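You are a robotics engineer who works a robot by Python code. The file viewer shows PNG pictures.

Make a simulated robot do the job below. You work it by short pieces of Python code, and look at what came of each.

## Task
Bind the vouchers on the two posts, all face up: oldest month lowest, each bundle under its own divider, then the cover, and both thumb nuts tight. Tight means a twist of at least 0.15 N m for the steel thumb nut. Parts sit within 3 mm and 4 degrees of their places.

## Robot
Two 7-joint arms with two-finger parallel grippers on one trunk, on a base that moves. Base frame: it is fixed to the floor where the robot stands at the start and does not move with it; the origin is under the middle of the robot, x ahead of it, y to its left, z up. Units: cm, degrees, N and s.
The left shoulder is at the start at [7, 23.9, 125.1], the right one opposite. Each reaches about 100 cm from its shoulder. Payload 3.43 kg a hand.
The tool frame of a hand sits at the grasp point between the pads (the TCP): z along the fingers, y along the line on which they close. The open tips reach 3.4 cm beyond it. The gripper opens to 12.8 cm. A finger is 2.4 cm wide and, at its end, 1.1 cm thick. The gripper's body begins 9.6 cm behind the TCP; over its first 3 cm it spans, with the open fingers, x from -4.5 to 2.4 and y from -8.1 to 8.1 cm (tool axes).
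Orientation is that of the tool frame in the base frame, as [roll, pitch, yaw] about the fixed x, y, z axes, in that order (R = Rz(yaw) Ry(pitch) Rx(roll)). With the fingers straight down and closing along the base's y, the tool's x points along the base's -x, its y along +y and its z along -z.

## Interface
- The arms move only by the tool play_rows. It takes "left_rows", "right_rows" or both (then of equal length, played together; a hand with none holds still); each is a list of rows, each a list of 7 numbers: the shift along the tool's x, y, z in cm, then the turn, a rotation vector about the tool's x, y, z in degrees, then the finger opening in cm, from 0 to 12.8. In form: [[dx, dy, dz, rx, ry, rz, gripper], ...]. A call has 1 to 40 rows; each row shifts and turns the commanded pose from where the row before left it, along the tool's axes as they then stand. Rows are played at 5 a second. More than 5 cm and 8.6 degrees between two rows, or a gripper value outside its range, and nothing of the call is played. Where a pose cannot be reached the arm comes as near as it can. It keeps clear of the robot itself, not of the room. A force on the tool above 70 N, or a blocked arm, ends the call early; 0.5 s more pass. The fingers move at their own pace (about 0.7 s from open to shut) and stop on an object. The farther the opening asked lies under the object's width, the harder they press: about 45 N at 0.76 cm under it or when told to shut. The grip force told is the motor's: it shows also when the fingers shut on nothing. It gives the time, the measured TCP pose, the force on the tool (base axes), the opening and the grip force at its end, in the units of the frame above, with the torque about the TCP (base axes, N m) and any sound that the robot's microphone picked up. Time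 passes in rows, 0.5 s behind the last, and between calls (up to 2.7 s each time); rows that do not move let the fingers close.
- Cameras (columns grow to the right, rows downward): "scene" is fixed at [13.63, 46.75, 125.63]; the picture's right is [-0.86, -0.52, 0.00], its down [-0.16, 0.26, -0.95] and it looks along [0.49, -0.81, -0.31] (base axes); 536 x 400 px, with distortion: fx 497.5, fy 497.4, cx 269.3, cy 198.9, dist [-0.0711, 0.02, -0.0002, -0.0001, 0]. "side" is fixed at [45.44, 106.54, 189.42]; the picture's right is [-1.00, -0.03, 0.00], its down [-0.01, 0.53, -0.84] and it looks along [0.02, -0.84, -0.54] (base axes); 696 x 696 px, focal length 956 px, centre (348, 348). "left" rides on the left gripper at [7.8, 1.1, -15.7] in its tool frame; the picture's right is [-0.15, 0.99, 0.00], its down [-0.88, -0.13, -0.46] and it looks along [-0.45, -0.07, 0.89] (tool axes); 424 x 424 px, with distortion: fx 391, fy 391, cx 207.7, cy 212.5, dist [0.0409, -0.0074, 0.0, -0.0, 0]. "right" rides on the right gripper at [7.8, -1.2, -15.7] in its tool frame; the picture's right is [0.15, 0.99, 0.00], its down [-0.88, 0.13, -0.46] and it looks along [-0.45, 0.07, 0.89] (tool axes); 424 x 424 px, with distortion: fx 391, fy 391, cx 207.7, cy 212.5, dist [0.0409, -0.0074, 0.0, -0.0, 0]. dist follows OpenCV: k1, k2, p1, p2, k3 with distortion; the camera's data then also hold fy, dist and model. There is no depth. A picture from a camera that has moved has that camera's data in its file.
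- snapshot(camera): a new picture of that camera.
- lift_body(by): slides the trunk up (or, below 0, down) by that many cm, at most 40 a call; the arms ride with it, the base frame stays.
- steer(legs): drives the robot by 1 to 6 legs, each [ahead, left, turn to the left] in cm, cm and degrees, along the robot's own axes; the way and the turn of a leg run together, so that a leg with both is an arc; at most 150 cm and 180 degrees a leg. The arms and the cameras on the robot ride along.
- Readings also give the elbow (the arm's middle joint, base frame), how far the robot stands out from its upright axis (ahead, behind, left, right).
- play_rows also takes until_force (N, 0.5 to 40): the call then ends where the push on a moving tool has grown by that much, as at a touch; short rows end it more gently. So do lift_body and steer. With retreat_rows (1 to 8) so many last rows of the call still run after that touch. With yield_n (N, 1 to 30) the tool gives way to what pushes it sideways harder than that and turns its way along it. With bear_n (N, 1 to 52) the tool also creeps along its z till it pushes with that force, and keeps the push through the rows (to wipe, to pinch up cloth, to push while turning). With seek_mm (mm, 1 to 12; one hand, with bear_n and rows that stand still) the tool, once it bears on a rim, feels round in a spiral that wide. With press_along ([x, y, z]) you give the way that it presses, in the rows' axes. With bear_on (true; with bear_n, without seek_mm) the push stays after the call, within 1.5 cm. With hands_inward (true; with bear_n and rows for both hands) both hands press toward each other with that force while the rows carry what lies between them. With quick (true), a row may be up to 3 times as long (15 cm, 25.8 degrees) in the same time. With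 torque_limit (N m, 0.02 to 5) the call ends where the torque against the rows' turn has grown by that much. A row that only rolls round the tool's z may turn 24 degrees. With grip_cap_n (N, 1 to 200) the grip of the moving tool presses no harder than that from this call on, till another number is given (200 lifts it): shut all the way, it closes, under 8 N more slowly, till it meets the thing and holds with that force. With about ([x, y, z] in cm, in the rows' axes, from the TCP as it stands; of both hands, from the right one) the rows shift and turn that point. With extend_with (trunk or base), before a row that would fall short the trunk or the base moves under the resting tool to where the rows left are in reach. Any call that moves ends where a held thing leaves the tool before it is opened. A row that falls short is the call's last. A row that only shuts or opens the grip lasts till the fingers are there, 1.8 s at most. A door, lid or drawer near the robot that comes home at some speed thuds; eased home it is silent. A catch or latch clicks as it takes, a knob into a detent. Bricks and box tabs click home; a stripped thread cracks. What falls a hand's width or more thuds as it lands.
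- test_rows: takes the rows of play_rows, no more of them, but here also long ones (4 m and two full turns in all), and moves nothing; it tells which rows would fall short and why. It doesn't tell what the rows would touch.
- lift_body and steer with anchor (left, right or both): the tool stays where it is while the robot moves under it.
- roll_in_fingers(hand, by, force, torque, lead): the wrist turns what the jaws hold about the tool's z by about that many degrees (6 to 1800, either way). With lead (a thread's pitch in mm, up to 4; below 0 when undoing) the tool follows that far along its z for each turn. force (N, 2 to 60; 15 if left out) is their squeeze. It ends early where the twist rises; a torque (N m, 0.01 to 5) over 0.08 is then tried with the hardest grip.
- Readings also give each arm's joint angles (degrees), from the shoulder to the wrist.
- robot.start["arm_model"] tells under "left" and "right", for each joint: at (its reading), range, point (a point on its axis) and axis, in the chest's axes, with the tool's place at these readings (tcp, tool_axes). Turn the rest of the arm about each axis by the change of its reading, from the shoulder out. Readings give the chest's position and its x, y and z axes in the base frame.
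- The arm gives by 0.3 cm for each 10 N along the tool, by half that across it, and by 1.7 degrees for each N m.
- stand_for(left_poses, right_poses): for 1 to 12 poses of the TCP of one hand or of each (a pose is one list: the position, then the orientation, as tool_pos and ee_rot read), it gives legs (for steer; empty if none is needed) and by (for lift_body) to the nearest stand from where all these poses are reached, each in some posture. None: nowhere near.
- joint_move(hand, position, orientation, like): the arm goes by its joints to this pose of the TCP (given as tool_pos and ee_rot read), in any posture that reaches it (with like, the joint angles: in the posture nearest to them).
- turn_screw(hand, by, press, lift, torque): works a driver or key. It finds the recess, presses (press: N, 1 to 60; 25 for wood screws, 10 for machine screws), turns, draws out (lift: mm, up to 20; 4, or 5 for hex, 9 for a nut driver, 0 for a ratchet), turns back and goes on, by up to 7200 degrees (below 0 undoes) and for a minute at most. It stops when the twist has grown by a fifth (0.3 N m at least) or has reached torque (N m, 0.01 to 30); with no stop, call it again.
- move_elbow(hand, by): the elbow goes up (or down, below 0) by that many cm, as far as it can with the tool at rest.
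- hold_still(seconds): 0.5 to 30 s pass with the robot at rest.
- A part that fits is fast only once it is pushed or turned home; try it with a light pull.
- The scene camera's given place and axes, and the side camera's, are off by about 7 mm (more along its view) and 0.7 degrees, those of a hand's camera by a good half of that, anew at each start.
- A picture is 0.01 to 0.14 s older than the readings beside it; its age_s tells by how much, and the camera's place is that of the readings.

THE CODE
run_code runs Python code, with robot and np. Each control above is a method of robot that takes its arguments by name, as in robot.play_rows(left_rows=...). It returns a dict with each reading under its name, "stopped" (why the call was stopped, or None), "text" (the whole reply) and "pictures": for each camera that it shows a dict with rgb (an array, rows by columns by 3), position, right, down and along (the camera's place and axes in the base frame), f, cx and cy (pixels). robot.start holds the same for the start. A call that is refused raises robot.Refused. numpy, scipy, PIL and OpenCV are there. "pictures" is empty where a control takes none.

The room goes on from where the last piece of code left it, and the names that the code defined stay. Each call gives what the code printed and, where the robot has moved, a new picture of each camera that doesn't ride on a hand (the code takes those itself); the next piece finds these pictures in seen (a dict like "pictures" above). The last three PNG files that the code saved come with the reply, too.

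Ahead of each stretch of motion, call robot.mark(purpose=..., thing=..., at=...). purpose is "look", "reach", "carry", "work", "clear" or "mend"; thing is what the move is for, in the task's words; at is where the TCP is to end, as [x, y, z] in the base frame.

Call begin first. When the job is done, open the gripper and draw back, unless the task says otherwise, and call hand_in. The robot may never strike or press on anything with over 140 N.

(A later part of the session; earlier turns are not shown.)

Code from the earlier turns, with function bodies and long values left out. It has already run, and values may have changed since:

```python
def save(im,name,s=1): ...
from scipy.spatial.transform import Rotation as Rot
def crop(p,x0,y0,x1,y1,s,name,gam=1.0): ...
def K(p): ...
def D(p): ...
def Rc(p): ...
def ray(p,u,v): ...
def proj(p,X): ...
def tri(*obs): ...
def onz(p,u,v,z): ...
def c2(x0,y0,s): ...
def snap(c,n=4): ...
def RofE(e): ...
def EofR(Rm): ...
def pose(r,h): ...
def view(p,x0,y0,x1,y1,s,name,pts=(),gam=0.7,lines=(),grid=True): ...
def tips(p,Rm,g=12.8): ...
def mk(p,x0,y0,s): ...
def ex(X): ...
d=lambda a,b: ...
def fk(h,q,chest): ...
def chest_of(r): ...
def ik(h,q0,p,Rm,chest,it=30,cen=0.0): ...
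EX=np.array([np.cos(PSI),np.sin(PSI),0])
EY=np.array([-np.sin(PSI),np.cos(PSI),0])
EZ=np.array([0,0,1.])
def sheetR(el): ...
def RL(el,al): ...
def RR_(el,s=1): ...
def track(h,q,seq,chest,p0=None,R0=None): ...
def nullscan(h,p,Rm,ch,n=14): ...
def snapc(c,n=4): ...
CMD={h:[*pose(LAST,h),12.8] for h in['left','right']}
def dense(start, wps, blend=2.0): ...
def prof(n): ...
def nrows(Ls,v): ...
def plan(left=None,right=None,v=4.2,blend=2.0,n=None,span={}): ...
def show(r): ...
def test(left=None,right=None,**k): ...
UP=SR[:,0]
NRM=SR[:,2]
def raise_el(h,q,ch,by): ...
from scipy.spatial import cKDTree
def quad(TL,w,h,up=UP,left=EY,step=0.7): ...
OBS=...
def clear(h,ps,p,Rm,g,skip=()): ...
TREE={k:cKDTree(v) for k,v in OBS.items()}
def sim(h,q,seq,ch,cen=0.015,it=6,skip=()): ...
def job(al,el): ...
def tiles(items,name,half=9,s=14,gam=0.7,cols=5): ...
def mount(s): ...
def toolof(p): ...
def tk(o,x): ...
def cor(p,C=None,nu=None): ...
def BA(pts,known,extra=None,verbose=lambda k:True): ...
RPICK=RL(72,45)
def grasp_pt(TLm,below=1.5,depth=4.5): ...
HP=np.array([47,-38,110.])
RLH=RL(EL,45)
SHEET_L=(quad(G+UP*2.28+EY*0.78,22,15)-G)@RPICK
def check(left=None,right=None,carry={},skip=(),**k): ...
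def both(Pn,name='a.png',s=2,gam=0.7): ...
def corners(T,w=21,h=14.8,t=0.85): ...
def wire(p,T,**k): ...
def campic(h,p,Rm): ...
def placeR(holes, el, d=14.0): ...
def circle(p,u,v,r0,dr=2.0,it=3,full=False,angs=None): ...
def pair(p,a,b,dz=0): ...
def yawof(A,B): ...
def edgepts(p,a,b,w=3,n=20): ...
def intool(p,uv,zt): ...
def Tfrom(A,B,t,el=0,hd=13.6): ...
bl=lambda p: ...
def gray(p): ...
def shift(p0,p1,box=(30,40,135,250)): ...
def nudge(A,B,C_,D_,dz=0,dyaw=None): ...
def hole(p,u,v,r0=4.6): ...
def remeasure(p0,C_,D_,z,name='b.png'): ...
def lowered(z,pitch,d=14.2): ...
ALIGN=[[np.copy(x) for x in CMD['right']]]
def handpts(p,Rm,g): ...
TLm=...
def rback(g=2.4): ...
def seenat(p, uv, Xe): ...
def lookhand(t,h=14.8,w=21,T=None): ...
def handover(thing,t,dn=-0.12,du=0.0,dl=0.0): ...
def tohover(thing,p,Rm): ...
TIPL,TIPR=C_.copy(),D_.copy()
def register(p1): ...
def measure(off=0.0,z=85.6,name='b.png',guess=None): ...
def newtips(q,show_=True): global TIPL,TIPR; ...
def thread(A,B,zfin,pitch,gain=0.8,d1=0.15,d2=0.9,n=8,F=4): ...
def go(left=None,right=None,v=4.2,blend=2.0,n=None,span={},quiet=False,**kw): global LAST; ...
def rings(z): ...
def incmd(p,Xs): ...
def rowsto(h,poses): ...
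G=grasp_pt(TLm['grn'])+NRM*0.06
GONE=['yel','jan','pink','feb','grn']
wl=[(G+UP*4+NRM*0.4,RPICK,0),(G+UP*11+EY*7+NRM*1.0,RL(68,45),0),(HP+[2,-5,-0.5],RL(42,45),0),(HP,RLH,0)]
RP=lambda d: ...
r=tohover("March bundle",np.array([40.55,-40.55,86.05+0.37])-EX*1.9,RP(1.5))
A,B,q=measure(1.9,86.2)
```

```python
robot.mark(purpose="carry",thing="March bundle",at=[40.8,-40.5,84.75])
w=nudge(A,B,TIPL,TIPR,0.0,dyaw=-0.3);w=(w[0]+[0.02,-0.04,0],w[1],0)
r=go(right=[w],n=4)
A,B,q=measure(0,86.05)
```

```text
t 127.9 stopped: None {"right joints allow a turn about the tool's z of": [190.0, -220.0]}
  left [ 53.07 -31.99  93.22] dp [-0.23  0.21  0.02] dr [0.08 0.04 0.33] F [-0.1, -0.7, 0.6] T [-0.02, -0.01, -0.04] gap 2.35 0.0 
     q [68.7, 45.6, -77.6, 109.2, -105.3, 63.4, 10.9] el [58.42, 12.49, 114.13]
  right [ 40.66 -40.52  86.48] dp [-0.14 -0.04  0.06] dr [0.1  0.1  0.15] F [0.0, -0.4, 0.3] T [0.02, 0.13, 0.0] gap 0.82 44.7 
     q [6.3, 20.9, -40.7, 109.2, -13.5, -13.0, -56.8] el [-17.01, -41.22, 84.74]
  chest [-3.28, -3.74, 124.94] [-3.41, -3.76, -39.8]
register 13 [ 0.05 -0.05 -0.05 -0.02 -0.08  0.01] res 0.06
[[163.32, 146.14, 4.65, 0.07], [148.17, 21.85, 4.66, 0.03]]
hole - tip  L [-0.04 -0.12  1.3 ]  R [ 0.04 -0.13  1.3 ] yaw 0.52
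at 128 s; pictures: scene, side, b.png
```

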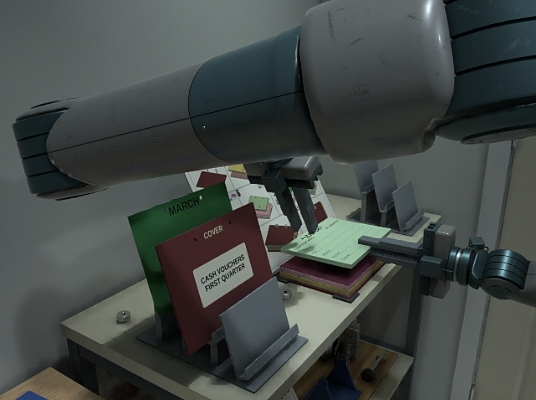

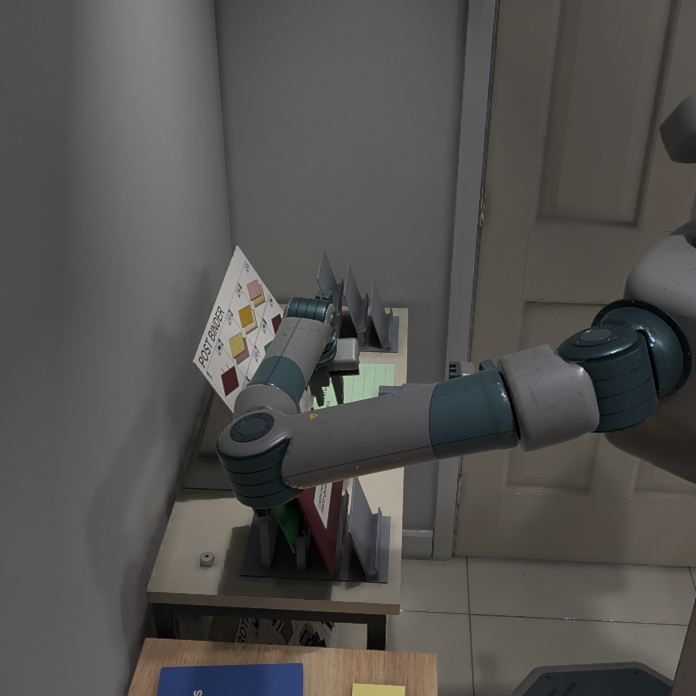

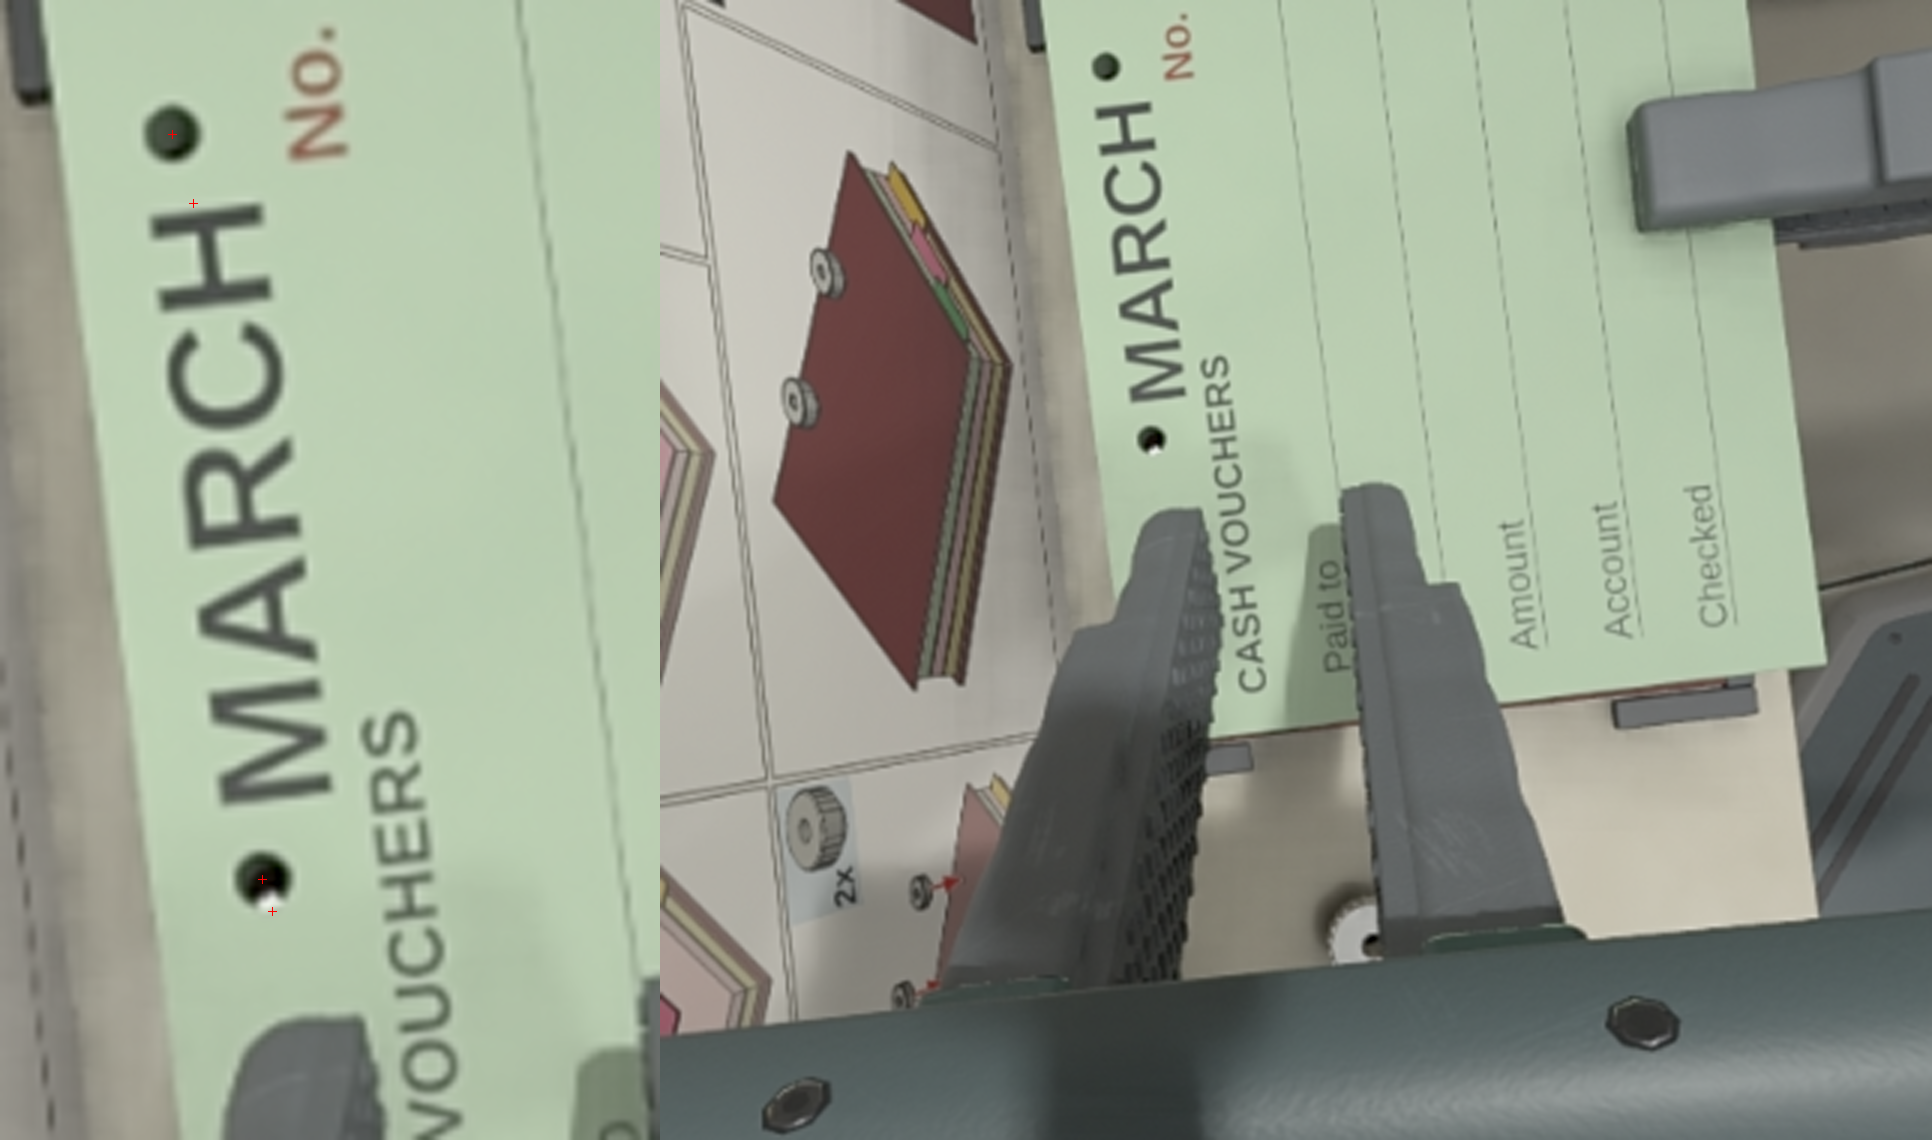

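```python
w=nudge(A,B,TIPL,TIPR,-0.2,dyaw=-0.45);w=(w[0]+[-0.01,0.03,0],w[1],0)
r=go(right=[w,(w[0]-[0,0,0.85],w[1],0)],n=5,blend=0.05,until_force=3)
A,B,q=measure(0,85.1)
```

```text
t 129.2 stopped: None {"right joints allow a turn about the tool's z of": [190.0, -220.0]}
  left [ 53.09 -31.98  93.21] dp [-0.21  0.22  0.01] dr [0.08 0.04 0.33] F [-0.6, -0.7, -0.4] T [-0.01, 0.02, -0.02] gap 2.35 0.0 
     q [68.7, 45.6, -77.6, 109.1, -105.3, 63.4, 10.9] el [58.42, 12.49, 114.13]
  right [ 40.6  -40.22  85.55] dp [-0.19 -0.    0.18] dr [-0.2   0.11  0.2 ] F [0.7, 0.3, 0.9] T [0.0, 0.21, 0.03] gap 0.82 45.5 
     q [5.2, 19.8, -40.0, 108.0, -14.8, -12.0, -57.3] el [-16.75, -40.12, 84.53]
  chest [-3.28, -3.73, 124.94] [-3.41, -3.76, -39.8]
register 13 [ 0.03 -0.   -0.06 -0.14 -0.12  0.  ] res 0.06
[[165.05, 150.95, 4.46, 0.04], [151.27, 31.02, 4.58, 0.08]]
hole - tip  L [-0.03  0.06  0.41]  R [-0.01  0.05  0.41] yaw 0.15
at 129 s; pictures: scene, side, b.png
```

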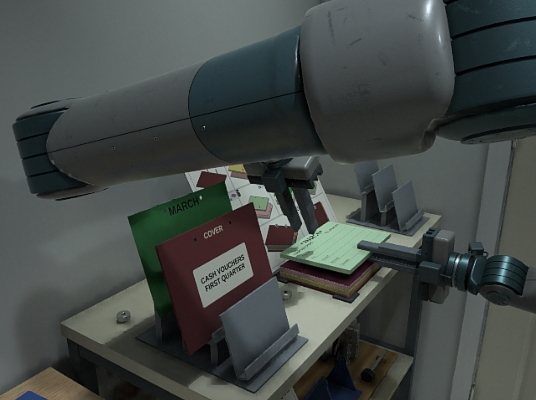

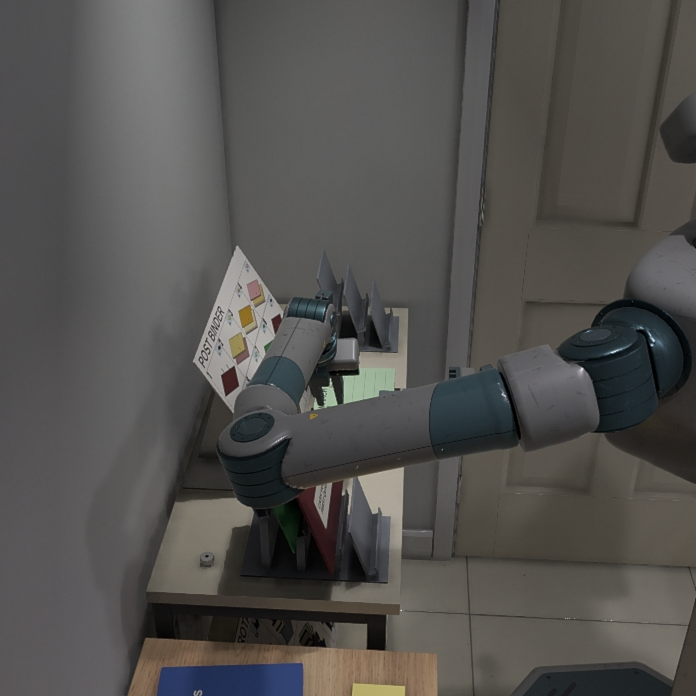

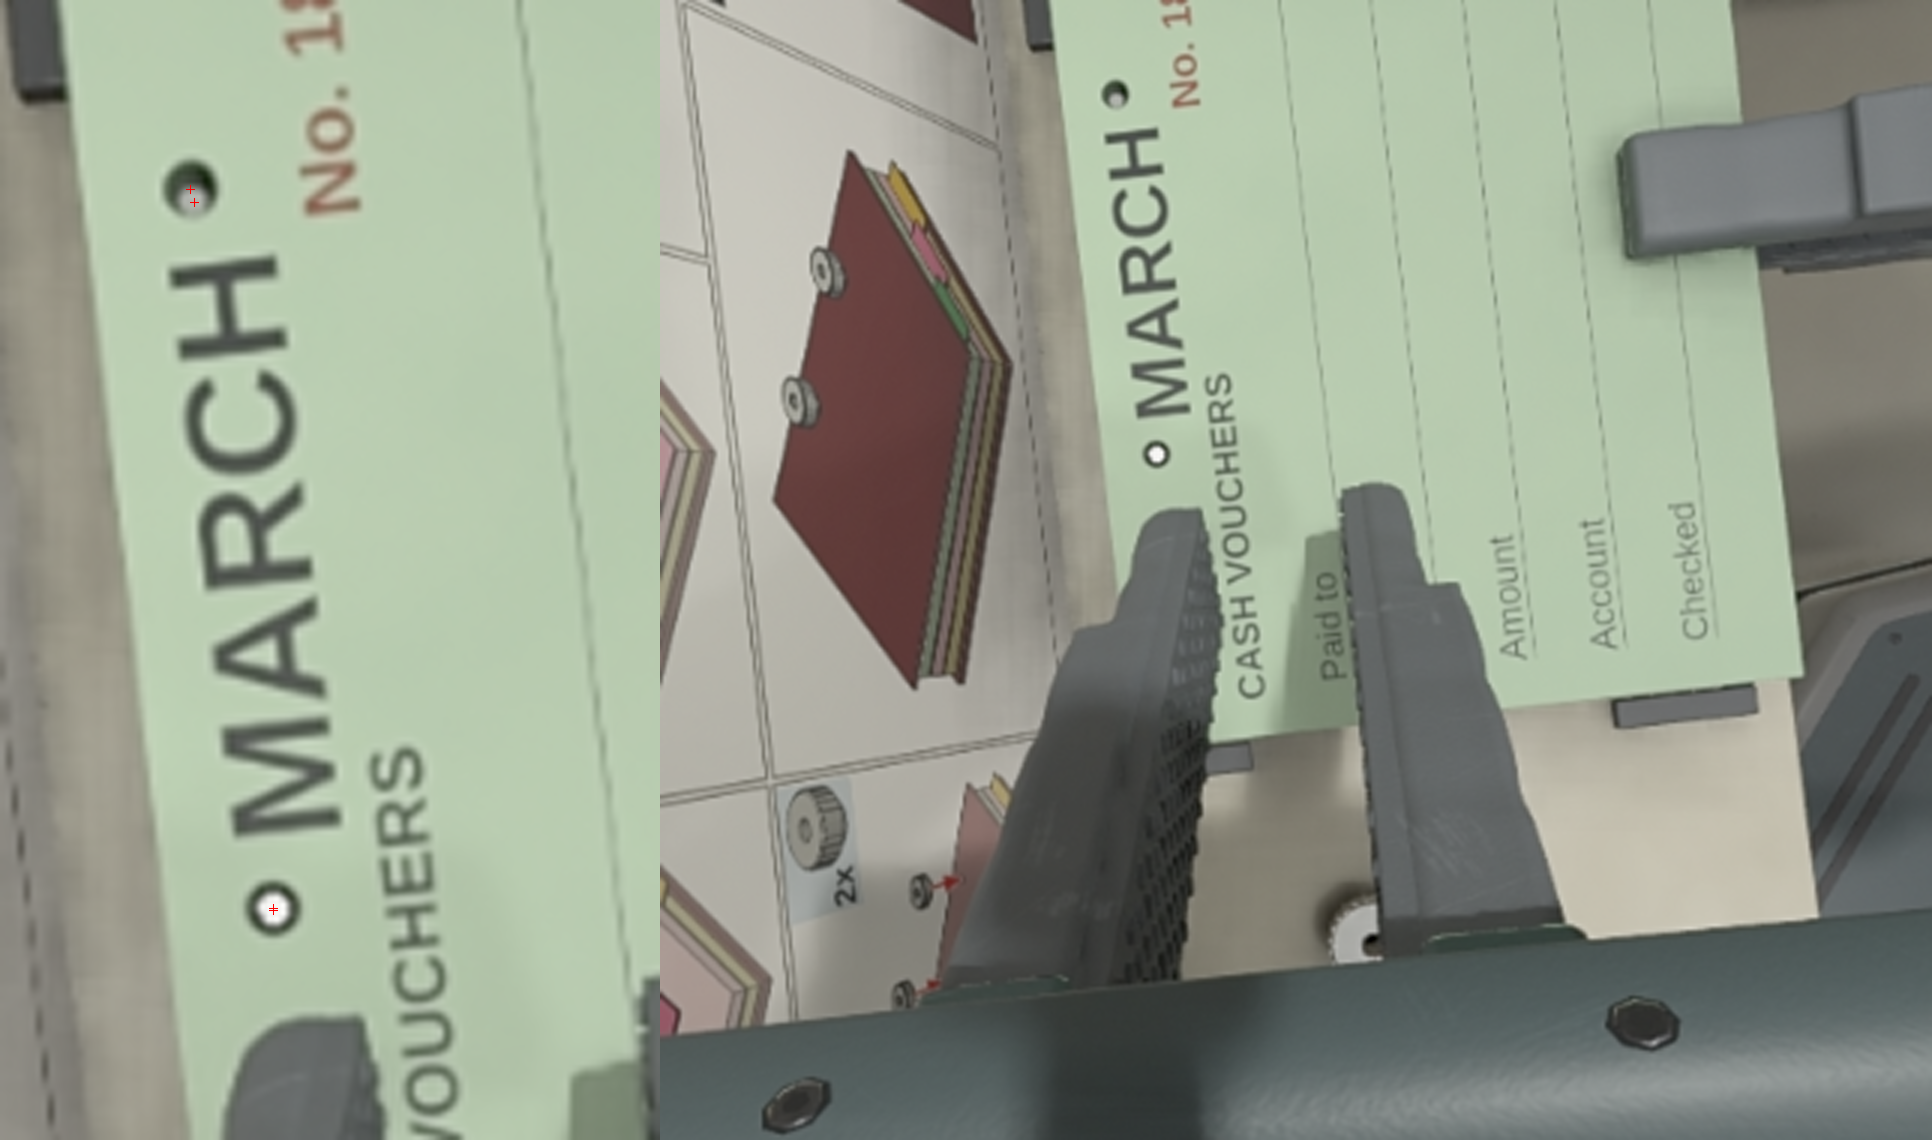

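```python
c=CMD['right'];d_=np.array([0.03,-0.04,0]);w=lowered(84.72,1.5)
r=go(right=[(c[0]+d_+[0,0,-0.2],c[1],0),(c[0]+d_+[0,0,-0.62],c[1],0),(w[0]+d_,w[1],0)],n=6,blend=0.05,until_force=3.5)
q=rings(84.2);both({'left':q,'right':snapc('right',2)},'b.png',gam=0.55)
```

```text
t 131.1 stopped: stopped in row 6 (right hand): the force on the tool changed by as much as was asked; the commanded pose now lies on the row's line, as far along as the tool got {"right joints allow a turn about the tool's z of": [200.0, -220.0], 'stopped in row 6 (right hand)': "the force on the tool changed by as much as was asked; the commanded pose now lies on the row's line, as far along as the tool got"}
  left [ 53.08 -31.98  93.19] dp [-0.22  0.22 -0.01] dr [0.08 0.04 0.33] F [0.0, -0.2, -0.1] T [0.01, 0.01, 0.01] gap 2.35 0.0 
     q [68.7, 45.6, -77.6, 109.1, -105.3, 63.4, 10.9] el [58.42, 12.49, 114.13]
  right [ 40.88 -40.48  84.86] dp [ 0.05 -0.22  0.11] dr [ 0.09 -0.11 -0.  ] F [0.2, -0.1, -0.4] T [-0.01, 0.16, -0.03] gap 0.82 45.7 
     q [5.1, 19.5, -39.9, 107.0, -15.0, -11.4, -57.1] el [-16.86, -39.8, 84.23]
  chest [-3.26, -3.81, 124.93] [-3.41, -3.75, -39.8]
register 12 [-0.01 -0.01 -0.06 -0.08 -0.19  0.01] res 0.05
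at 131 s; pictures: scene, side, a.png, b.png
```

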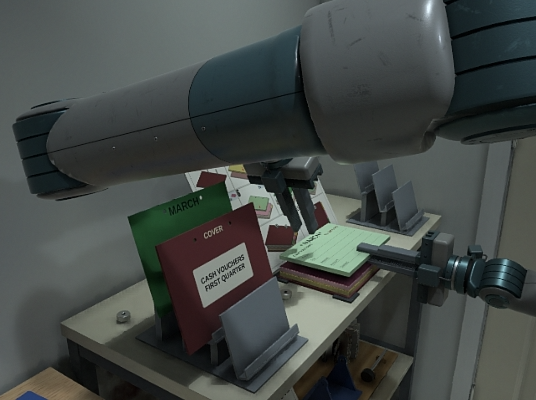

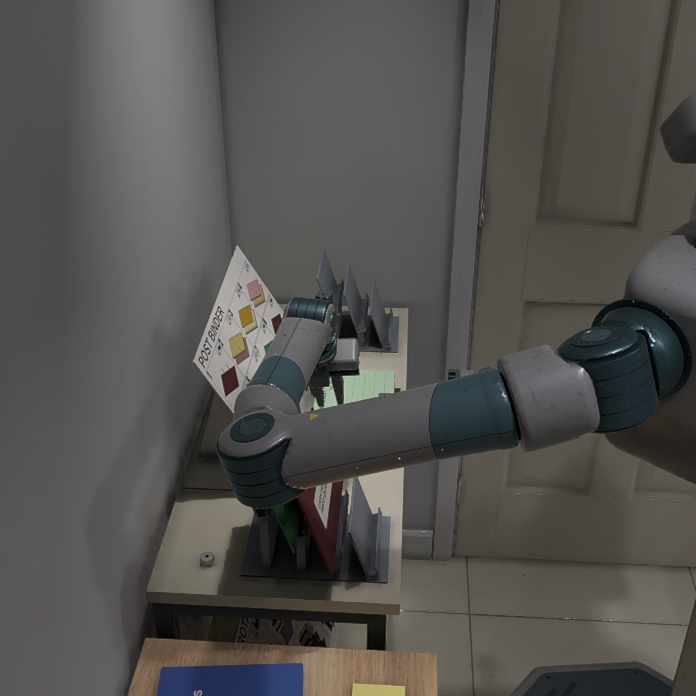

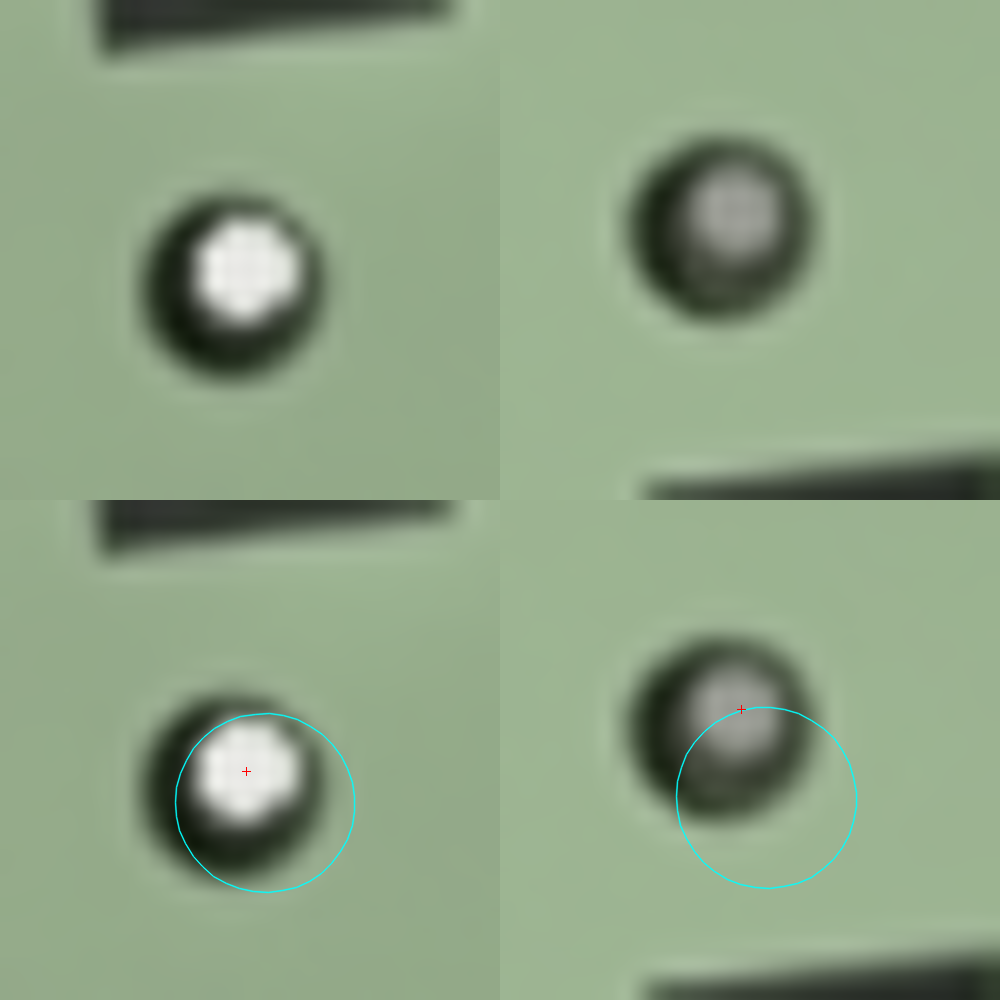

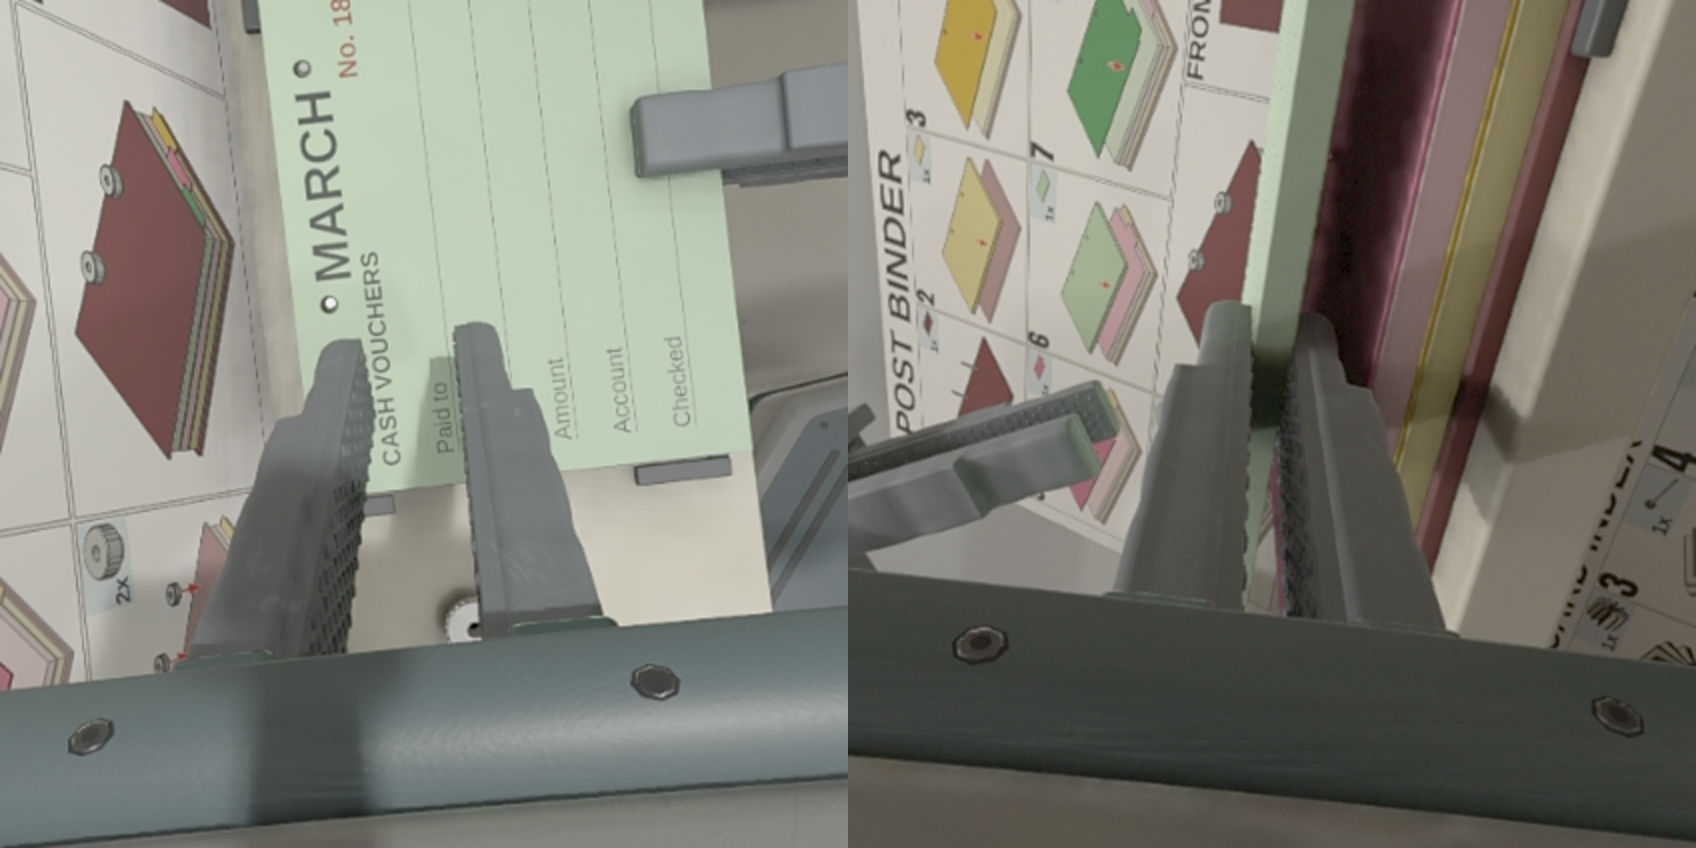

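```python
A,B,q=measure(0,84.8)
c=CMD['right'];d_=np.array([-0.07,-0.04,0]);print(c[0],np.degrees(-np.arcsin(c[1][2,2])))
robot.mark(purpose="mend",thing="March bundle",at=(c[0]+d_).round(1).tolist())
ps_=[(c[0]+d_,c[1],0)]+[(lambda w:(w[0]+d_,w[1],0))(lowered(c[0][2]-dz,a)) for dz,a in[(0.02,0.3),(0.04,0.8),(0.05,1.3),(0.05,1.6)]]
r=robot.play_rows(right_rows=rowsto('right',ps_),until_force=3.5);LAST=r
if not r['stopped']: CMD['right']=list(ps_[-1])
show(r)
A,B,q=measure(0,84.5)
```

```text
register 14 [ 0.02 -0.05 -0.04  0.01 -0.12  0.02] res 0.04
[[164.22, 151.85, 4.54, 0.05], [150.65, 33.98, 4.56, 0.05]]
hole - tip  L [ 0.06  0.03 -0.08]  R [ 0.08  0.02 -0.08] yaw 0.16
[ 40.83 -40.26  84.75] 1.901705939839409
t 132.3 stopped: None {"right joints allow a turn about the tool's z of": [190.0, -220.0]}
  left [ 53.09 -31.98  93.21] dp [-0.21  0.22  0.01] dr [0.08 0.04 0.33] F [0.3, 0.0, 0.5] T [0.0, -0.01, -0.03] gap 2.35 0.0 
     q [68.7, 45.6, -77.6, 109.1, -105.3, 63.4, 10.9] el [58.42, 12.49, 114.13]
  right [ 40.73 -40.24  84.87] dp [-0.05  0.06  0.17] dr [-0.01 -0.1  -0.1 ] F [0.1, 0.2, 0.5] T [-0.02, 0.1, 0.01] gap 0.82 45.6 
     q [5.8, 20.3, -41.0, 108.1, -14.2, -14.0, -56.9] el [-16.77, -40.84, 84.58]
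  chest [-3.24, -3.83, 124.94] [-3.41, -3.76, -39.8]
register 13 [ 0.04  0.03 -0.06 -0.18 -0.09 -0.01] res 0.07
[[165.53, 152.86, 4.39, 0.13], [152.86, 37.03, 4.61, 0.08]]
hole - tip  L [ 0.03  0.02 -0.5 ]  R [ 0.    0.02 -0.5 ] yaw -0.17
at 132 s; pictures: scene, side, b.png
```

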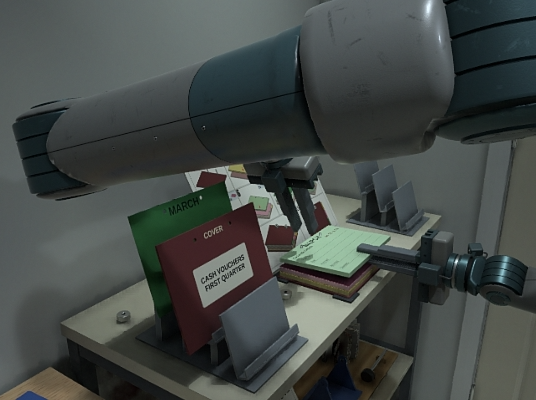

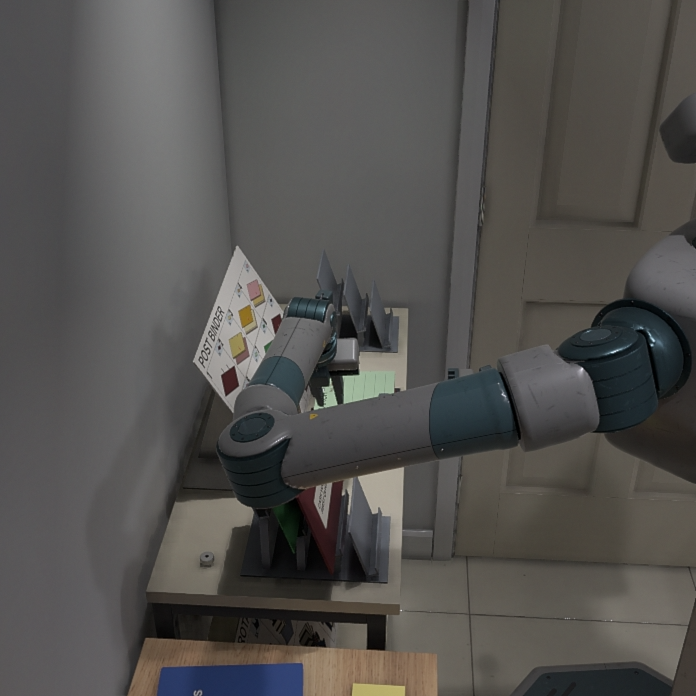

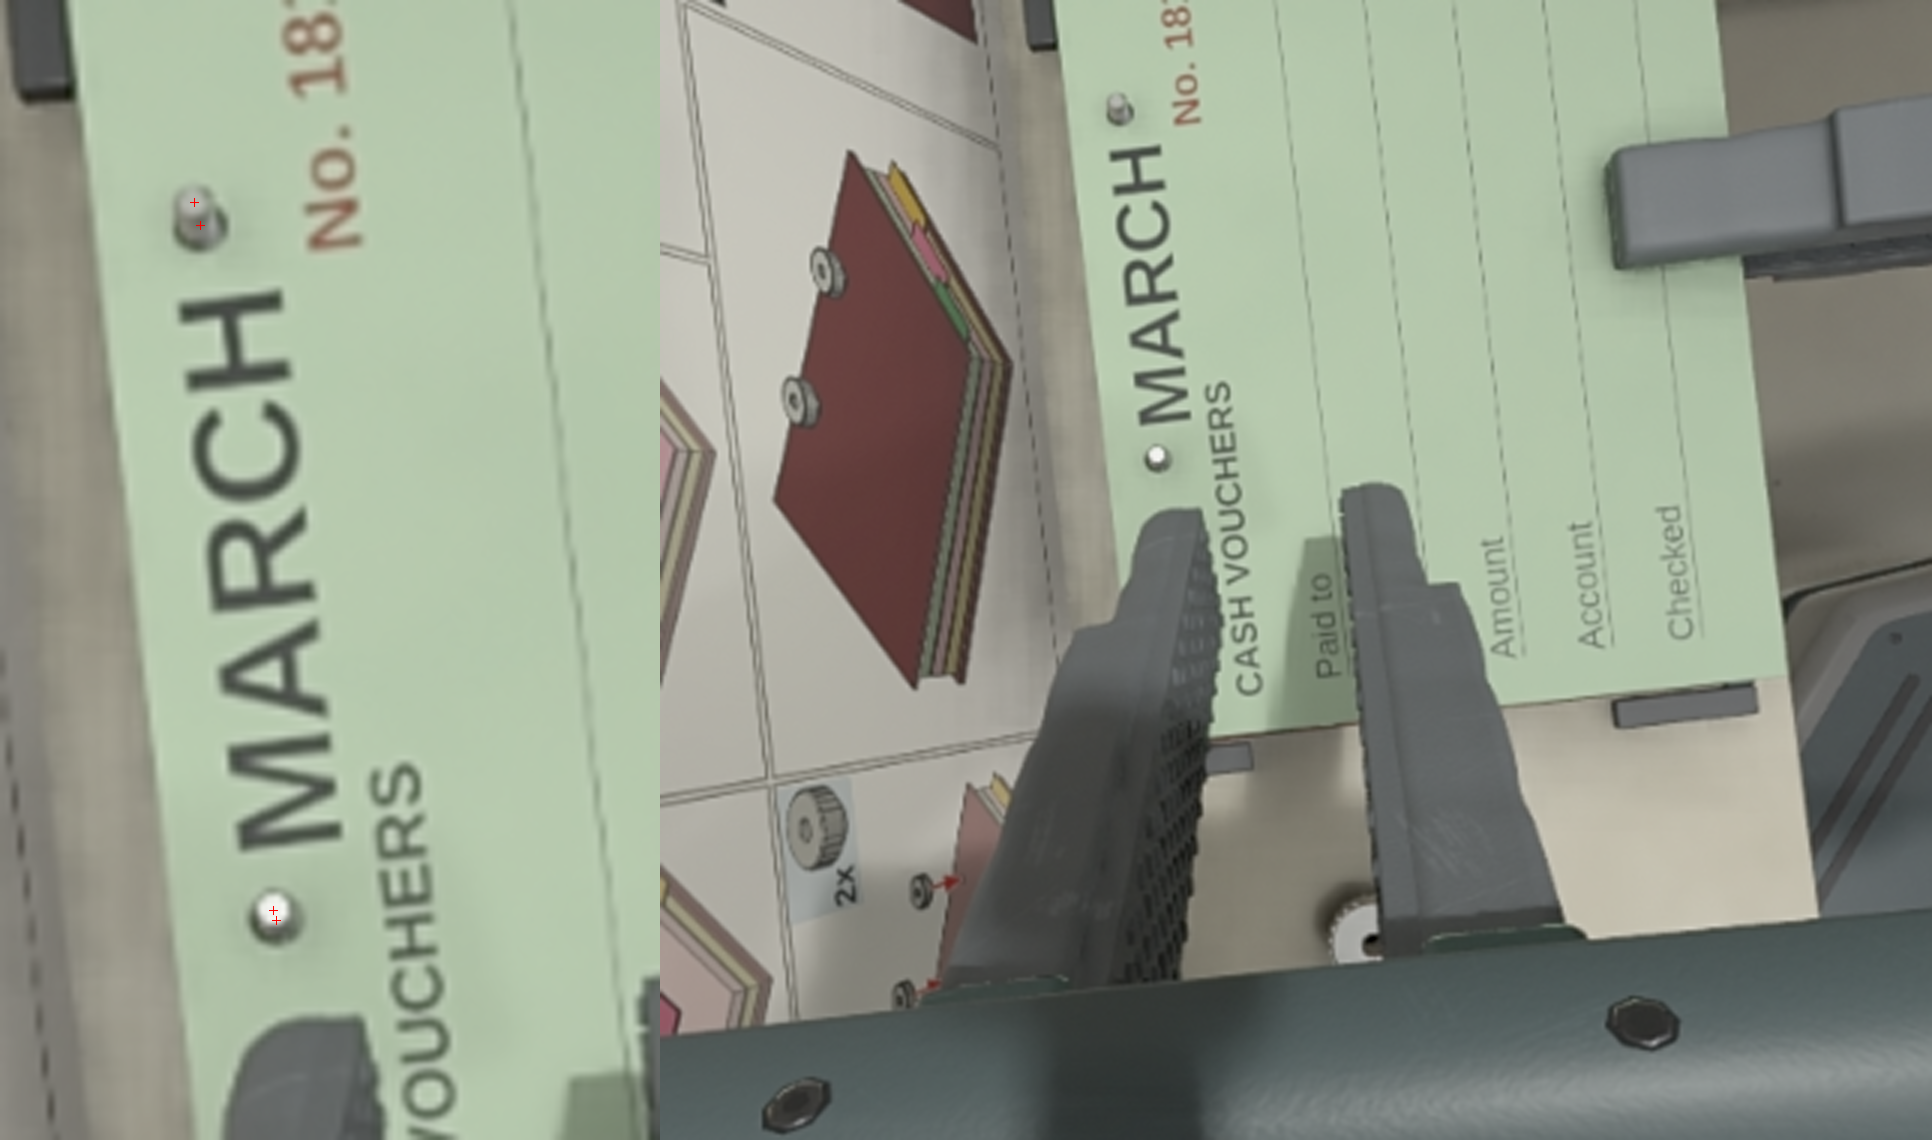

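```python
c=CMD['right'];robot.mark(purpose="clear",thing="March bundle",at=(c[0]-EX*5.5).round(1).tolist())
r=go(right=[(c[0],c[1],1.35)],n=1)
both({c:snapc(c,2) for c in['left','right']},gam=0.55)
G=grasp_pt(TLm['mar'])+NRM*0.15
wl=[([52,-27,108],RL(78,52),1.9),(G+UP*10-EY*7+NRM*1.2,RPICK,1.9),(G+UP*7.2+NRM*0.1,RPICK,1.9)]
check(wl,rback(),skip=GONE+['stack'],blend={'left':3,'right':0.7},n=19)
```

```text
t 132.9 stopped: None {'left_mean force': [-0.15, -0.24, 0.14], 'right_mean force': [0.27, 0.0, -1.69], "right joints allow a turn about the tool's z of": [190.0, -220.0]}
  left [ 53.09 -31.98  93.2 ] dp [-0.21  0.22  0.  ] dr [0.08 0.04 0.33] F [0.4, -0.8, 0.3] T [0.02, -0.01, 0.01] gap 2.35 0.0 
     q [68.7, 45.6, -77.6, 109.1, -105.3, 63.4, 10.9] el [58.42, 12.49, 114.13]
  right [ 40.71 -40.23  84.84] dp [-0.07  0.07  0.14] dr [ 0.1   0.09 -0.  ] F [0.3, -0.4, -1.5] T [0.01, 0.04, 0.02] gap 1.35 0.8 
     q [5.9, 20.4, -41.1, 108.2, -14.1, -14.3, -56.9] el [-16.51, -40.43, 84.51]
  chest [-3.24, -3.82, 124.93] [-3.41, -3.76, -39.8]
left 19 rows q [ 60.  94. -65. 106. -45.  62. -46.] err 0.000 j6 60 63 elbow [ 45.  43. 126.] [((2.5, 19), 'mar/finger'), ((3.4, 18), 'rack3/finger'), ((4.1, 0), 'mar/body'), ((5.2, 0), 'cov/body'), ((6.2, 0), 'mar/arm')]
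right 19 rows q [ -3.  16. -18. 108. -12.  29. -57.] err 0.000 j6 -13 29 elbow [-20. -35.  83.] [((14.4, 0), 'sign/finger'), ((22.3, 0), 'cov/finger'), ((22.6, 14), 'rkgrn/finger'), ((23.6, 0), 'mar/finger'), ((24.7, 19), 'rkgrn/body')]
between hands [ 9.1  9.8 11.5 14.3 17.4 19.8 21.7 24.  26.2 28.5 31.  33.8 36.7 39.8
 42.9 45.7 48.3 50.2 51.3 51.7]
every row is in reach
at 133 s; pictures: scene, side, a.png
```

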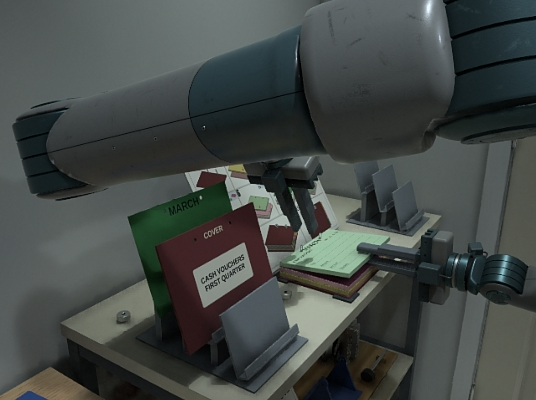

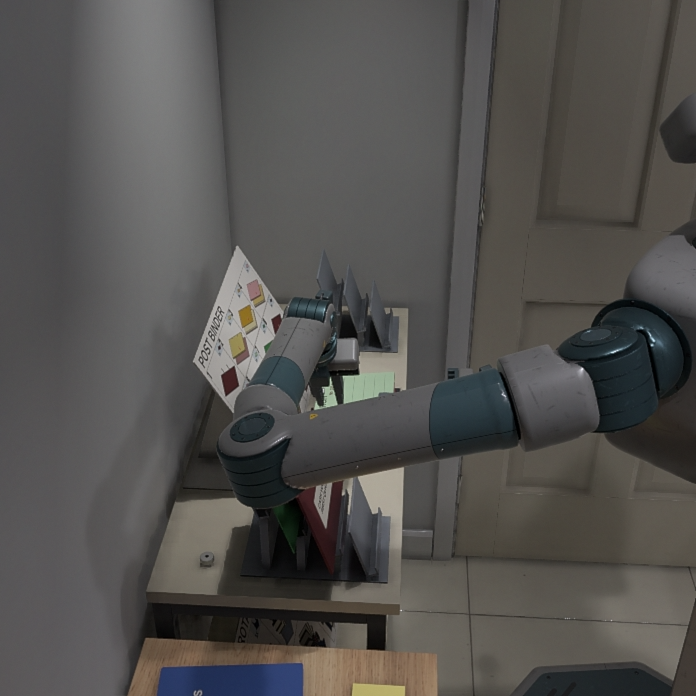

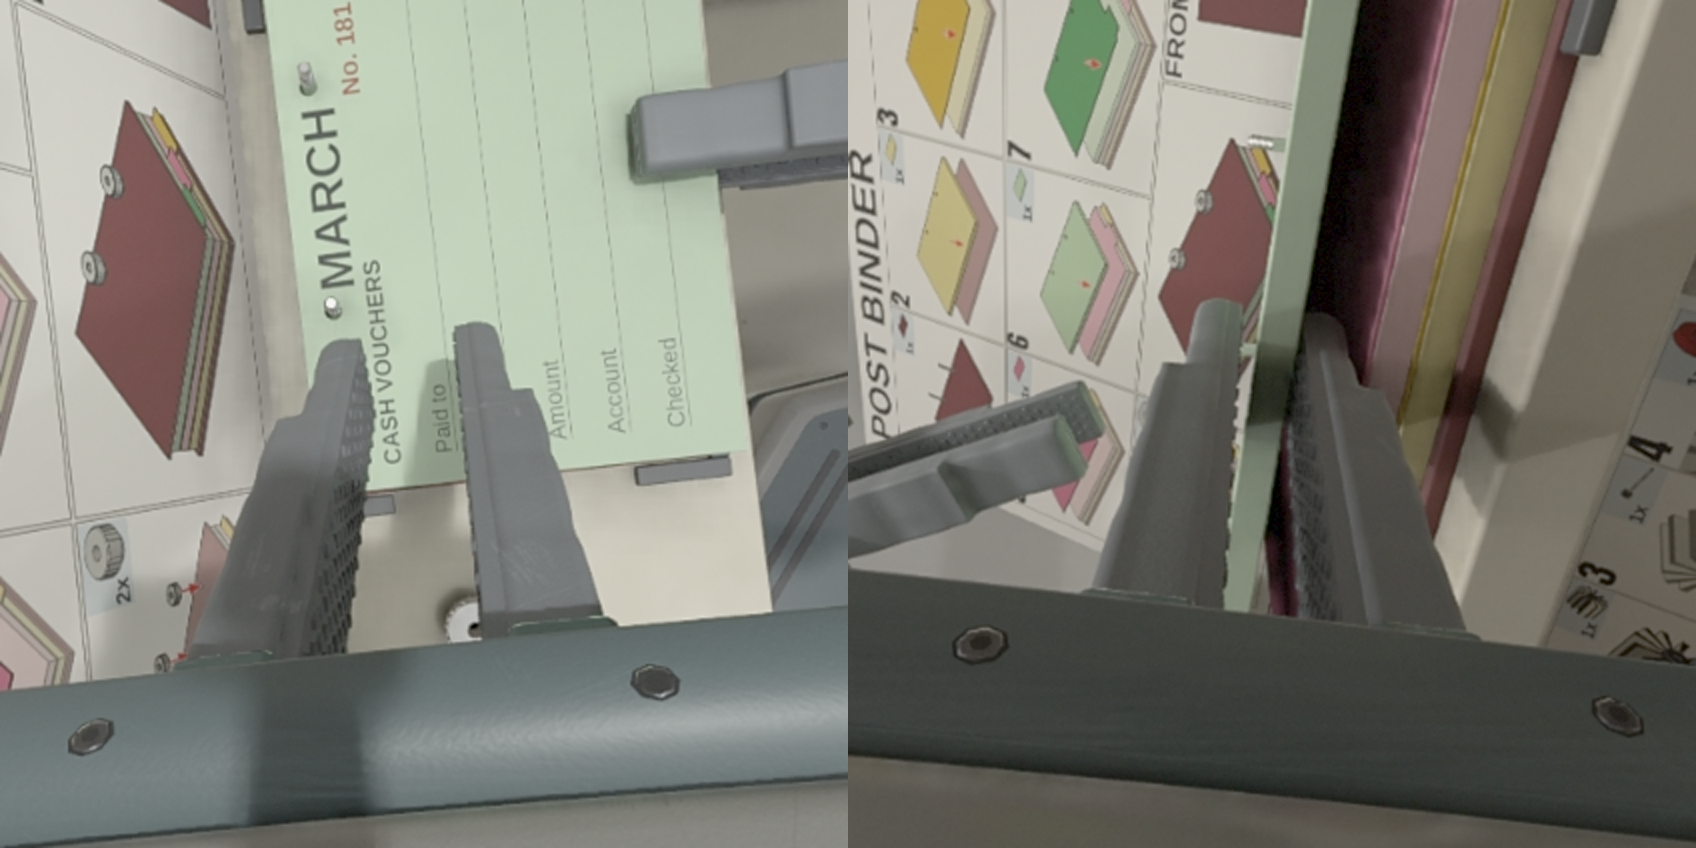

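```python
robot.mark(purpose="reach",thing="March divider",at=G.round(1).tolist())
r=go(wl,rback(),blend={'left':3,'right':0.7},n=19)
P11={c:snapc(c,4) for c in['left','scene']}
ex_=[TLm['mar'],TLm['mar']-UP*14.8,TLm['mar']-EY*14]
print(incmd(P11['left'],ex_)*3+1)
view(P11['left'],0,0,424,424,3,'a.png',incmd(P11['left'],ex_));view(P11['scene'],270,215,420,315,6,'b.png')
```

```text
t 137.2 stopped: None {"left joints allow a turn about the tool's z of": [120.0, -220.0], "right joints allow a turn about the tool's z of": [300.0, -150.0]}
  left [ 62.18   2.48 107.  ] dp [-0.38  0.32  0.03] dr [ 0.07 -0.04  0.48] F [0.7, 0.9, 0.4] T [0.02, -0.04, 0.02] gap 2.06 0.0 
     q [57.3, 95.3, -63.4, 107.2, -44.3, 61.2, -46.6] el [44.58, 43.49, 126.72]
  right [ 31.45 -47.22  99.72] dp [-0.1  -0.09  0.29] dr [-0.2  -0.09  0.  ] F [0.1, 0.0, -0.7] T [0.0, 0.02, 0.02] gap 2.25 0.1 
     q [-3.2, 15.8, -17.8, 108.5, -13.3, 29.0, -56.4] el [-19.93, -35.14, 83.3]
  chest [-3.36, -3.57, 124.95] [-3.41, -3.76, -39.8]
[[636.91 758.11]
 [682.63 851.81]
 [576.71 157.57]]
at 137 s; pictures: scene, side, a.png, b.png
```

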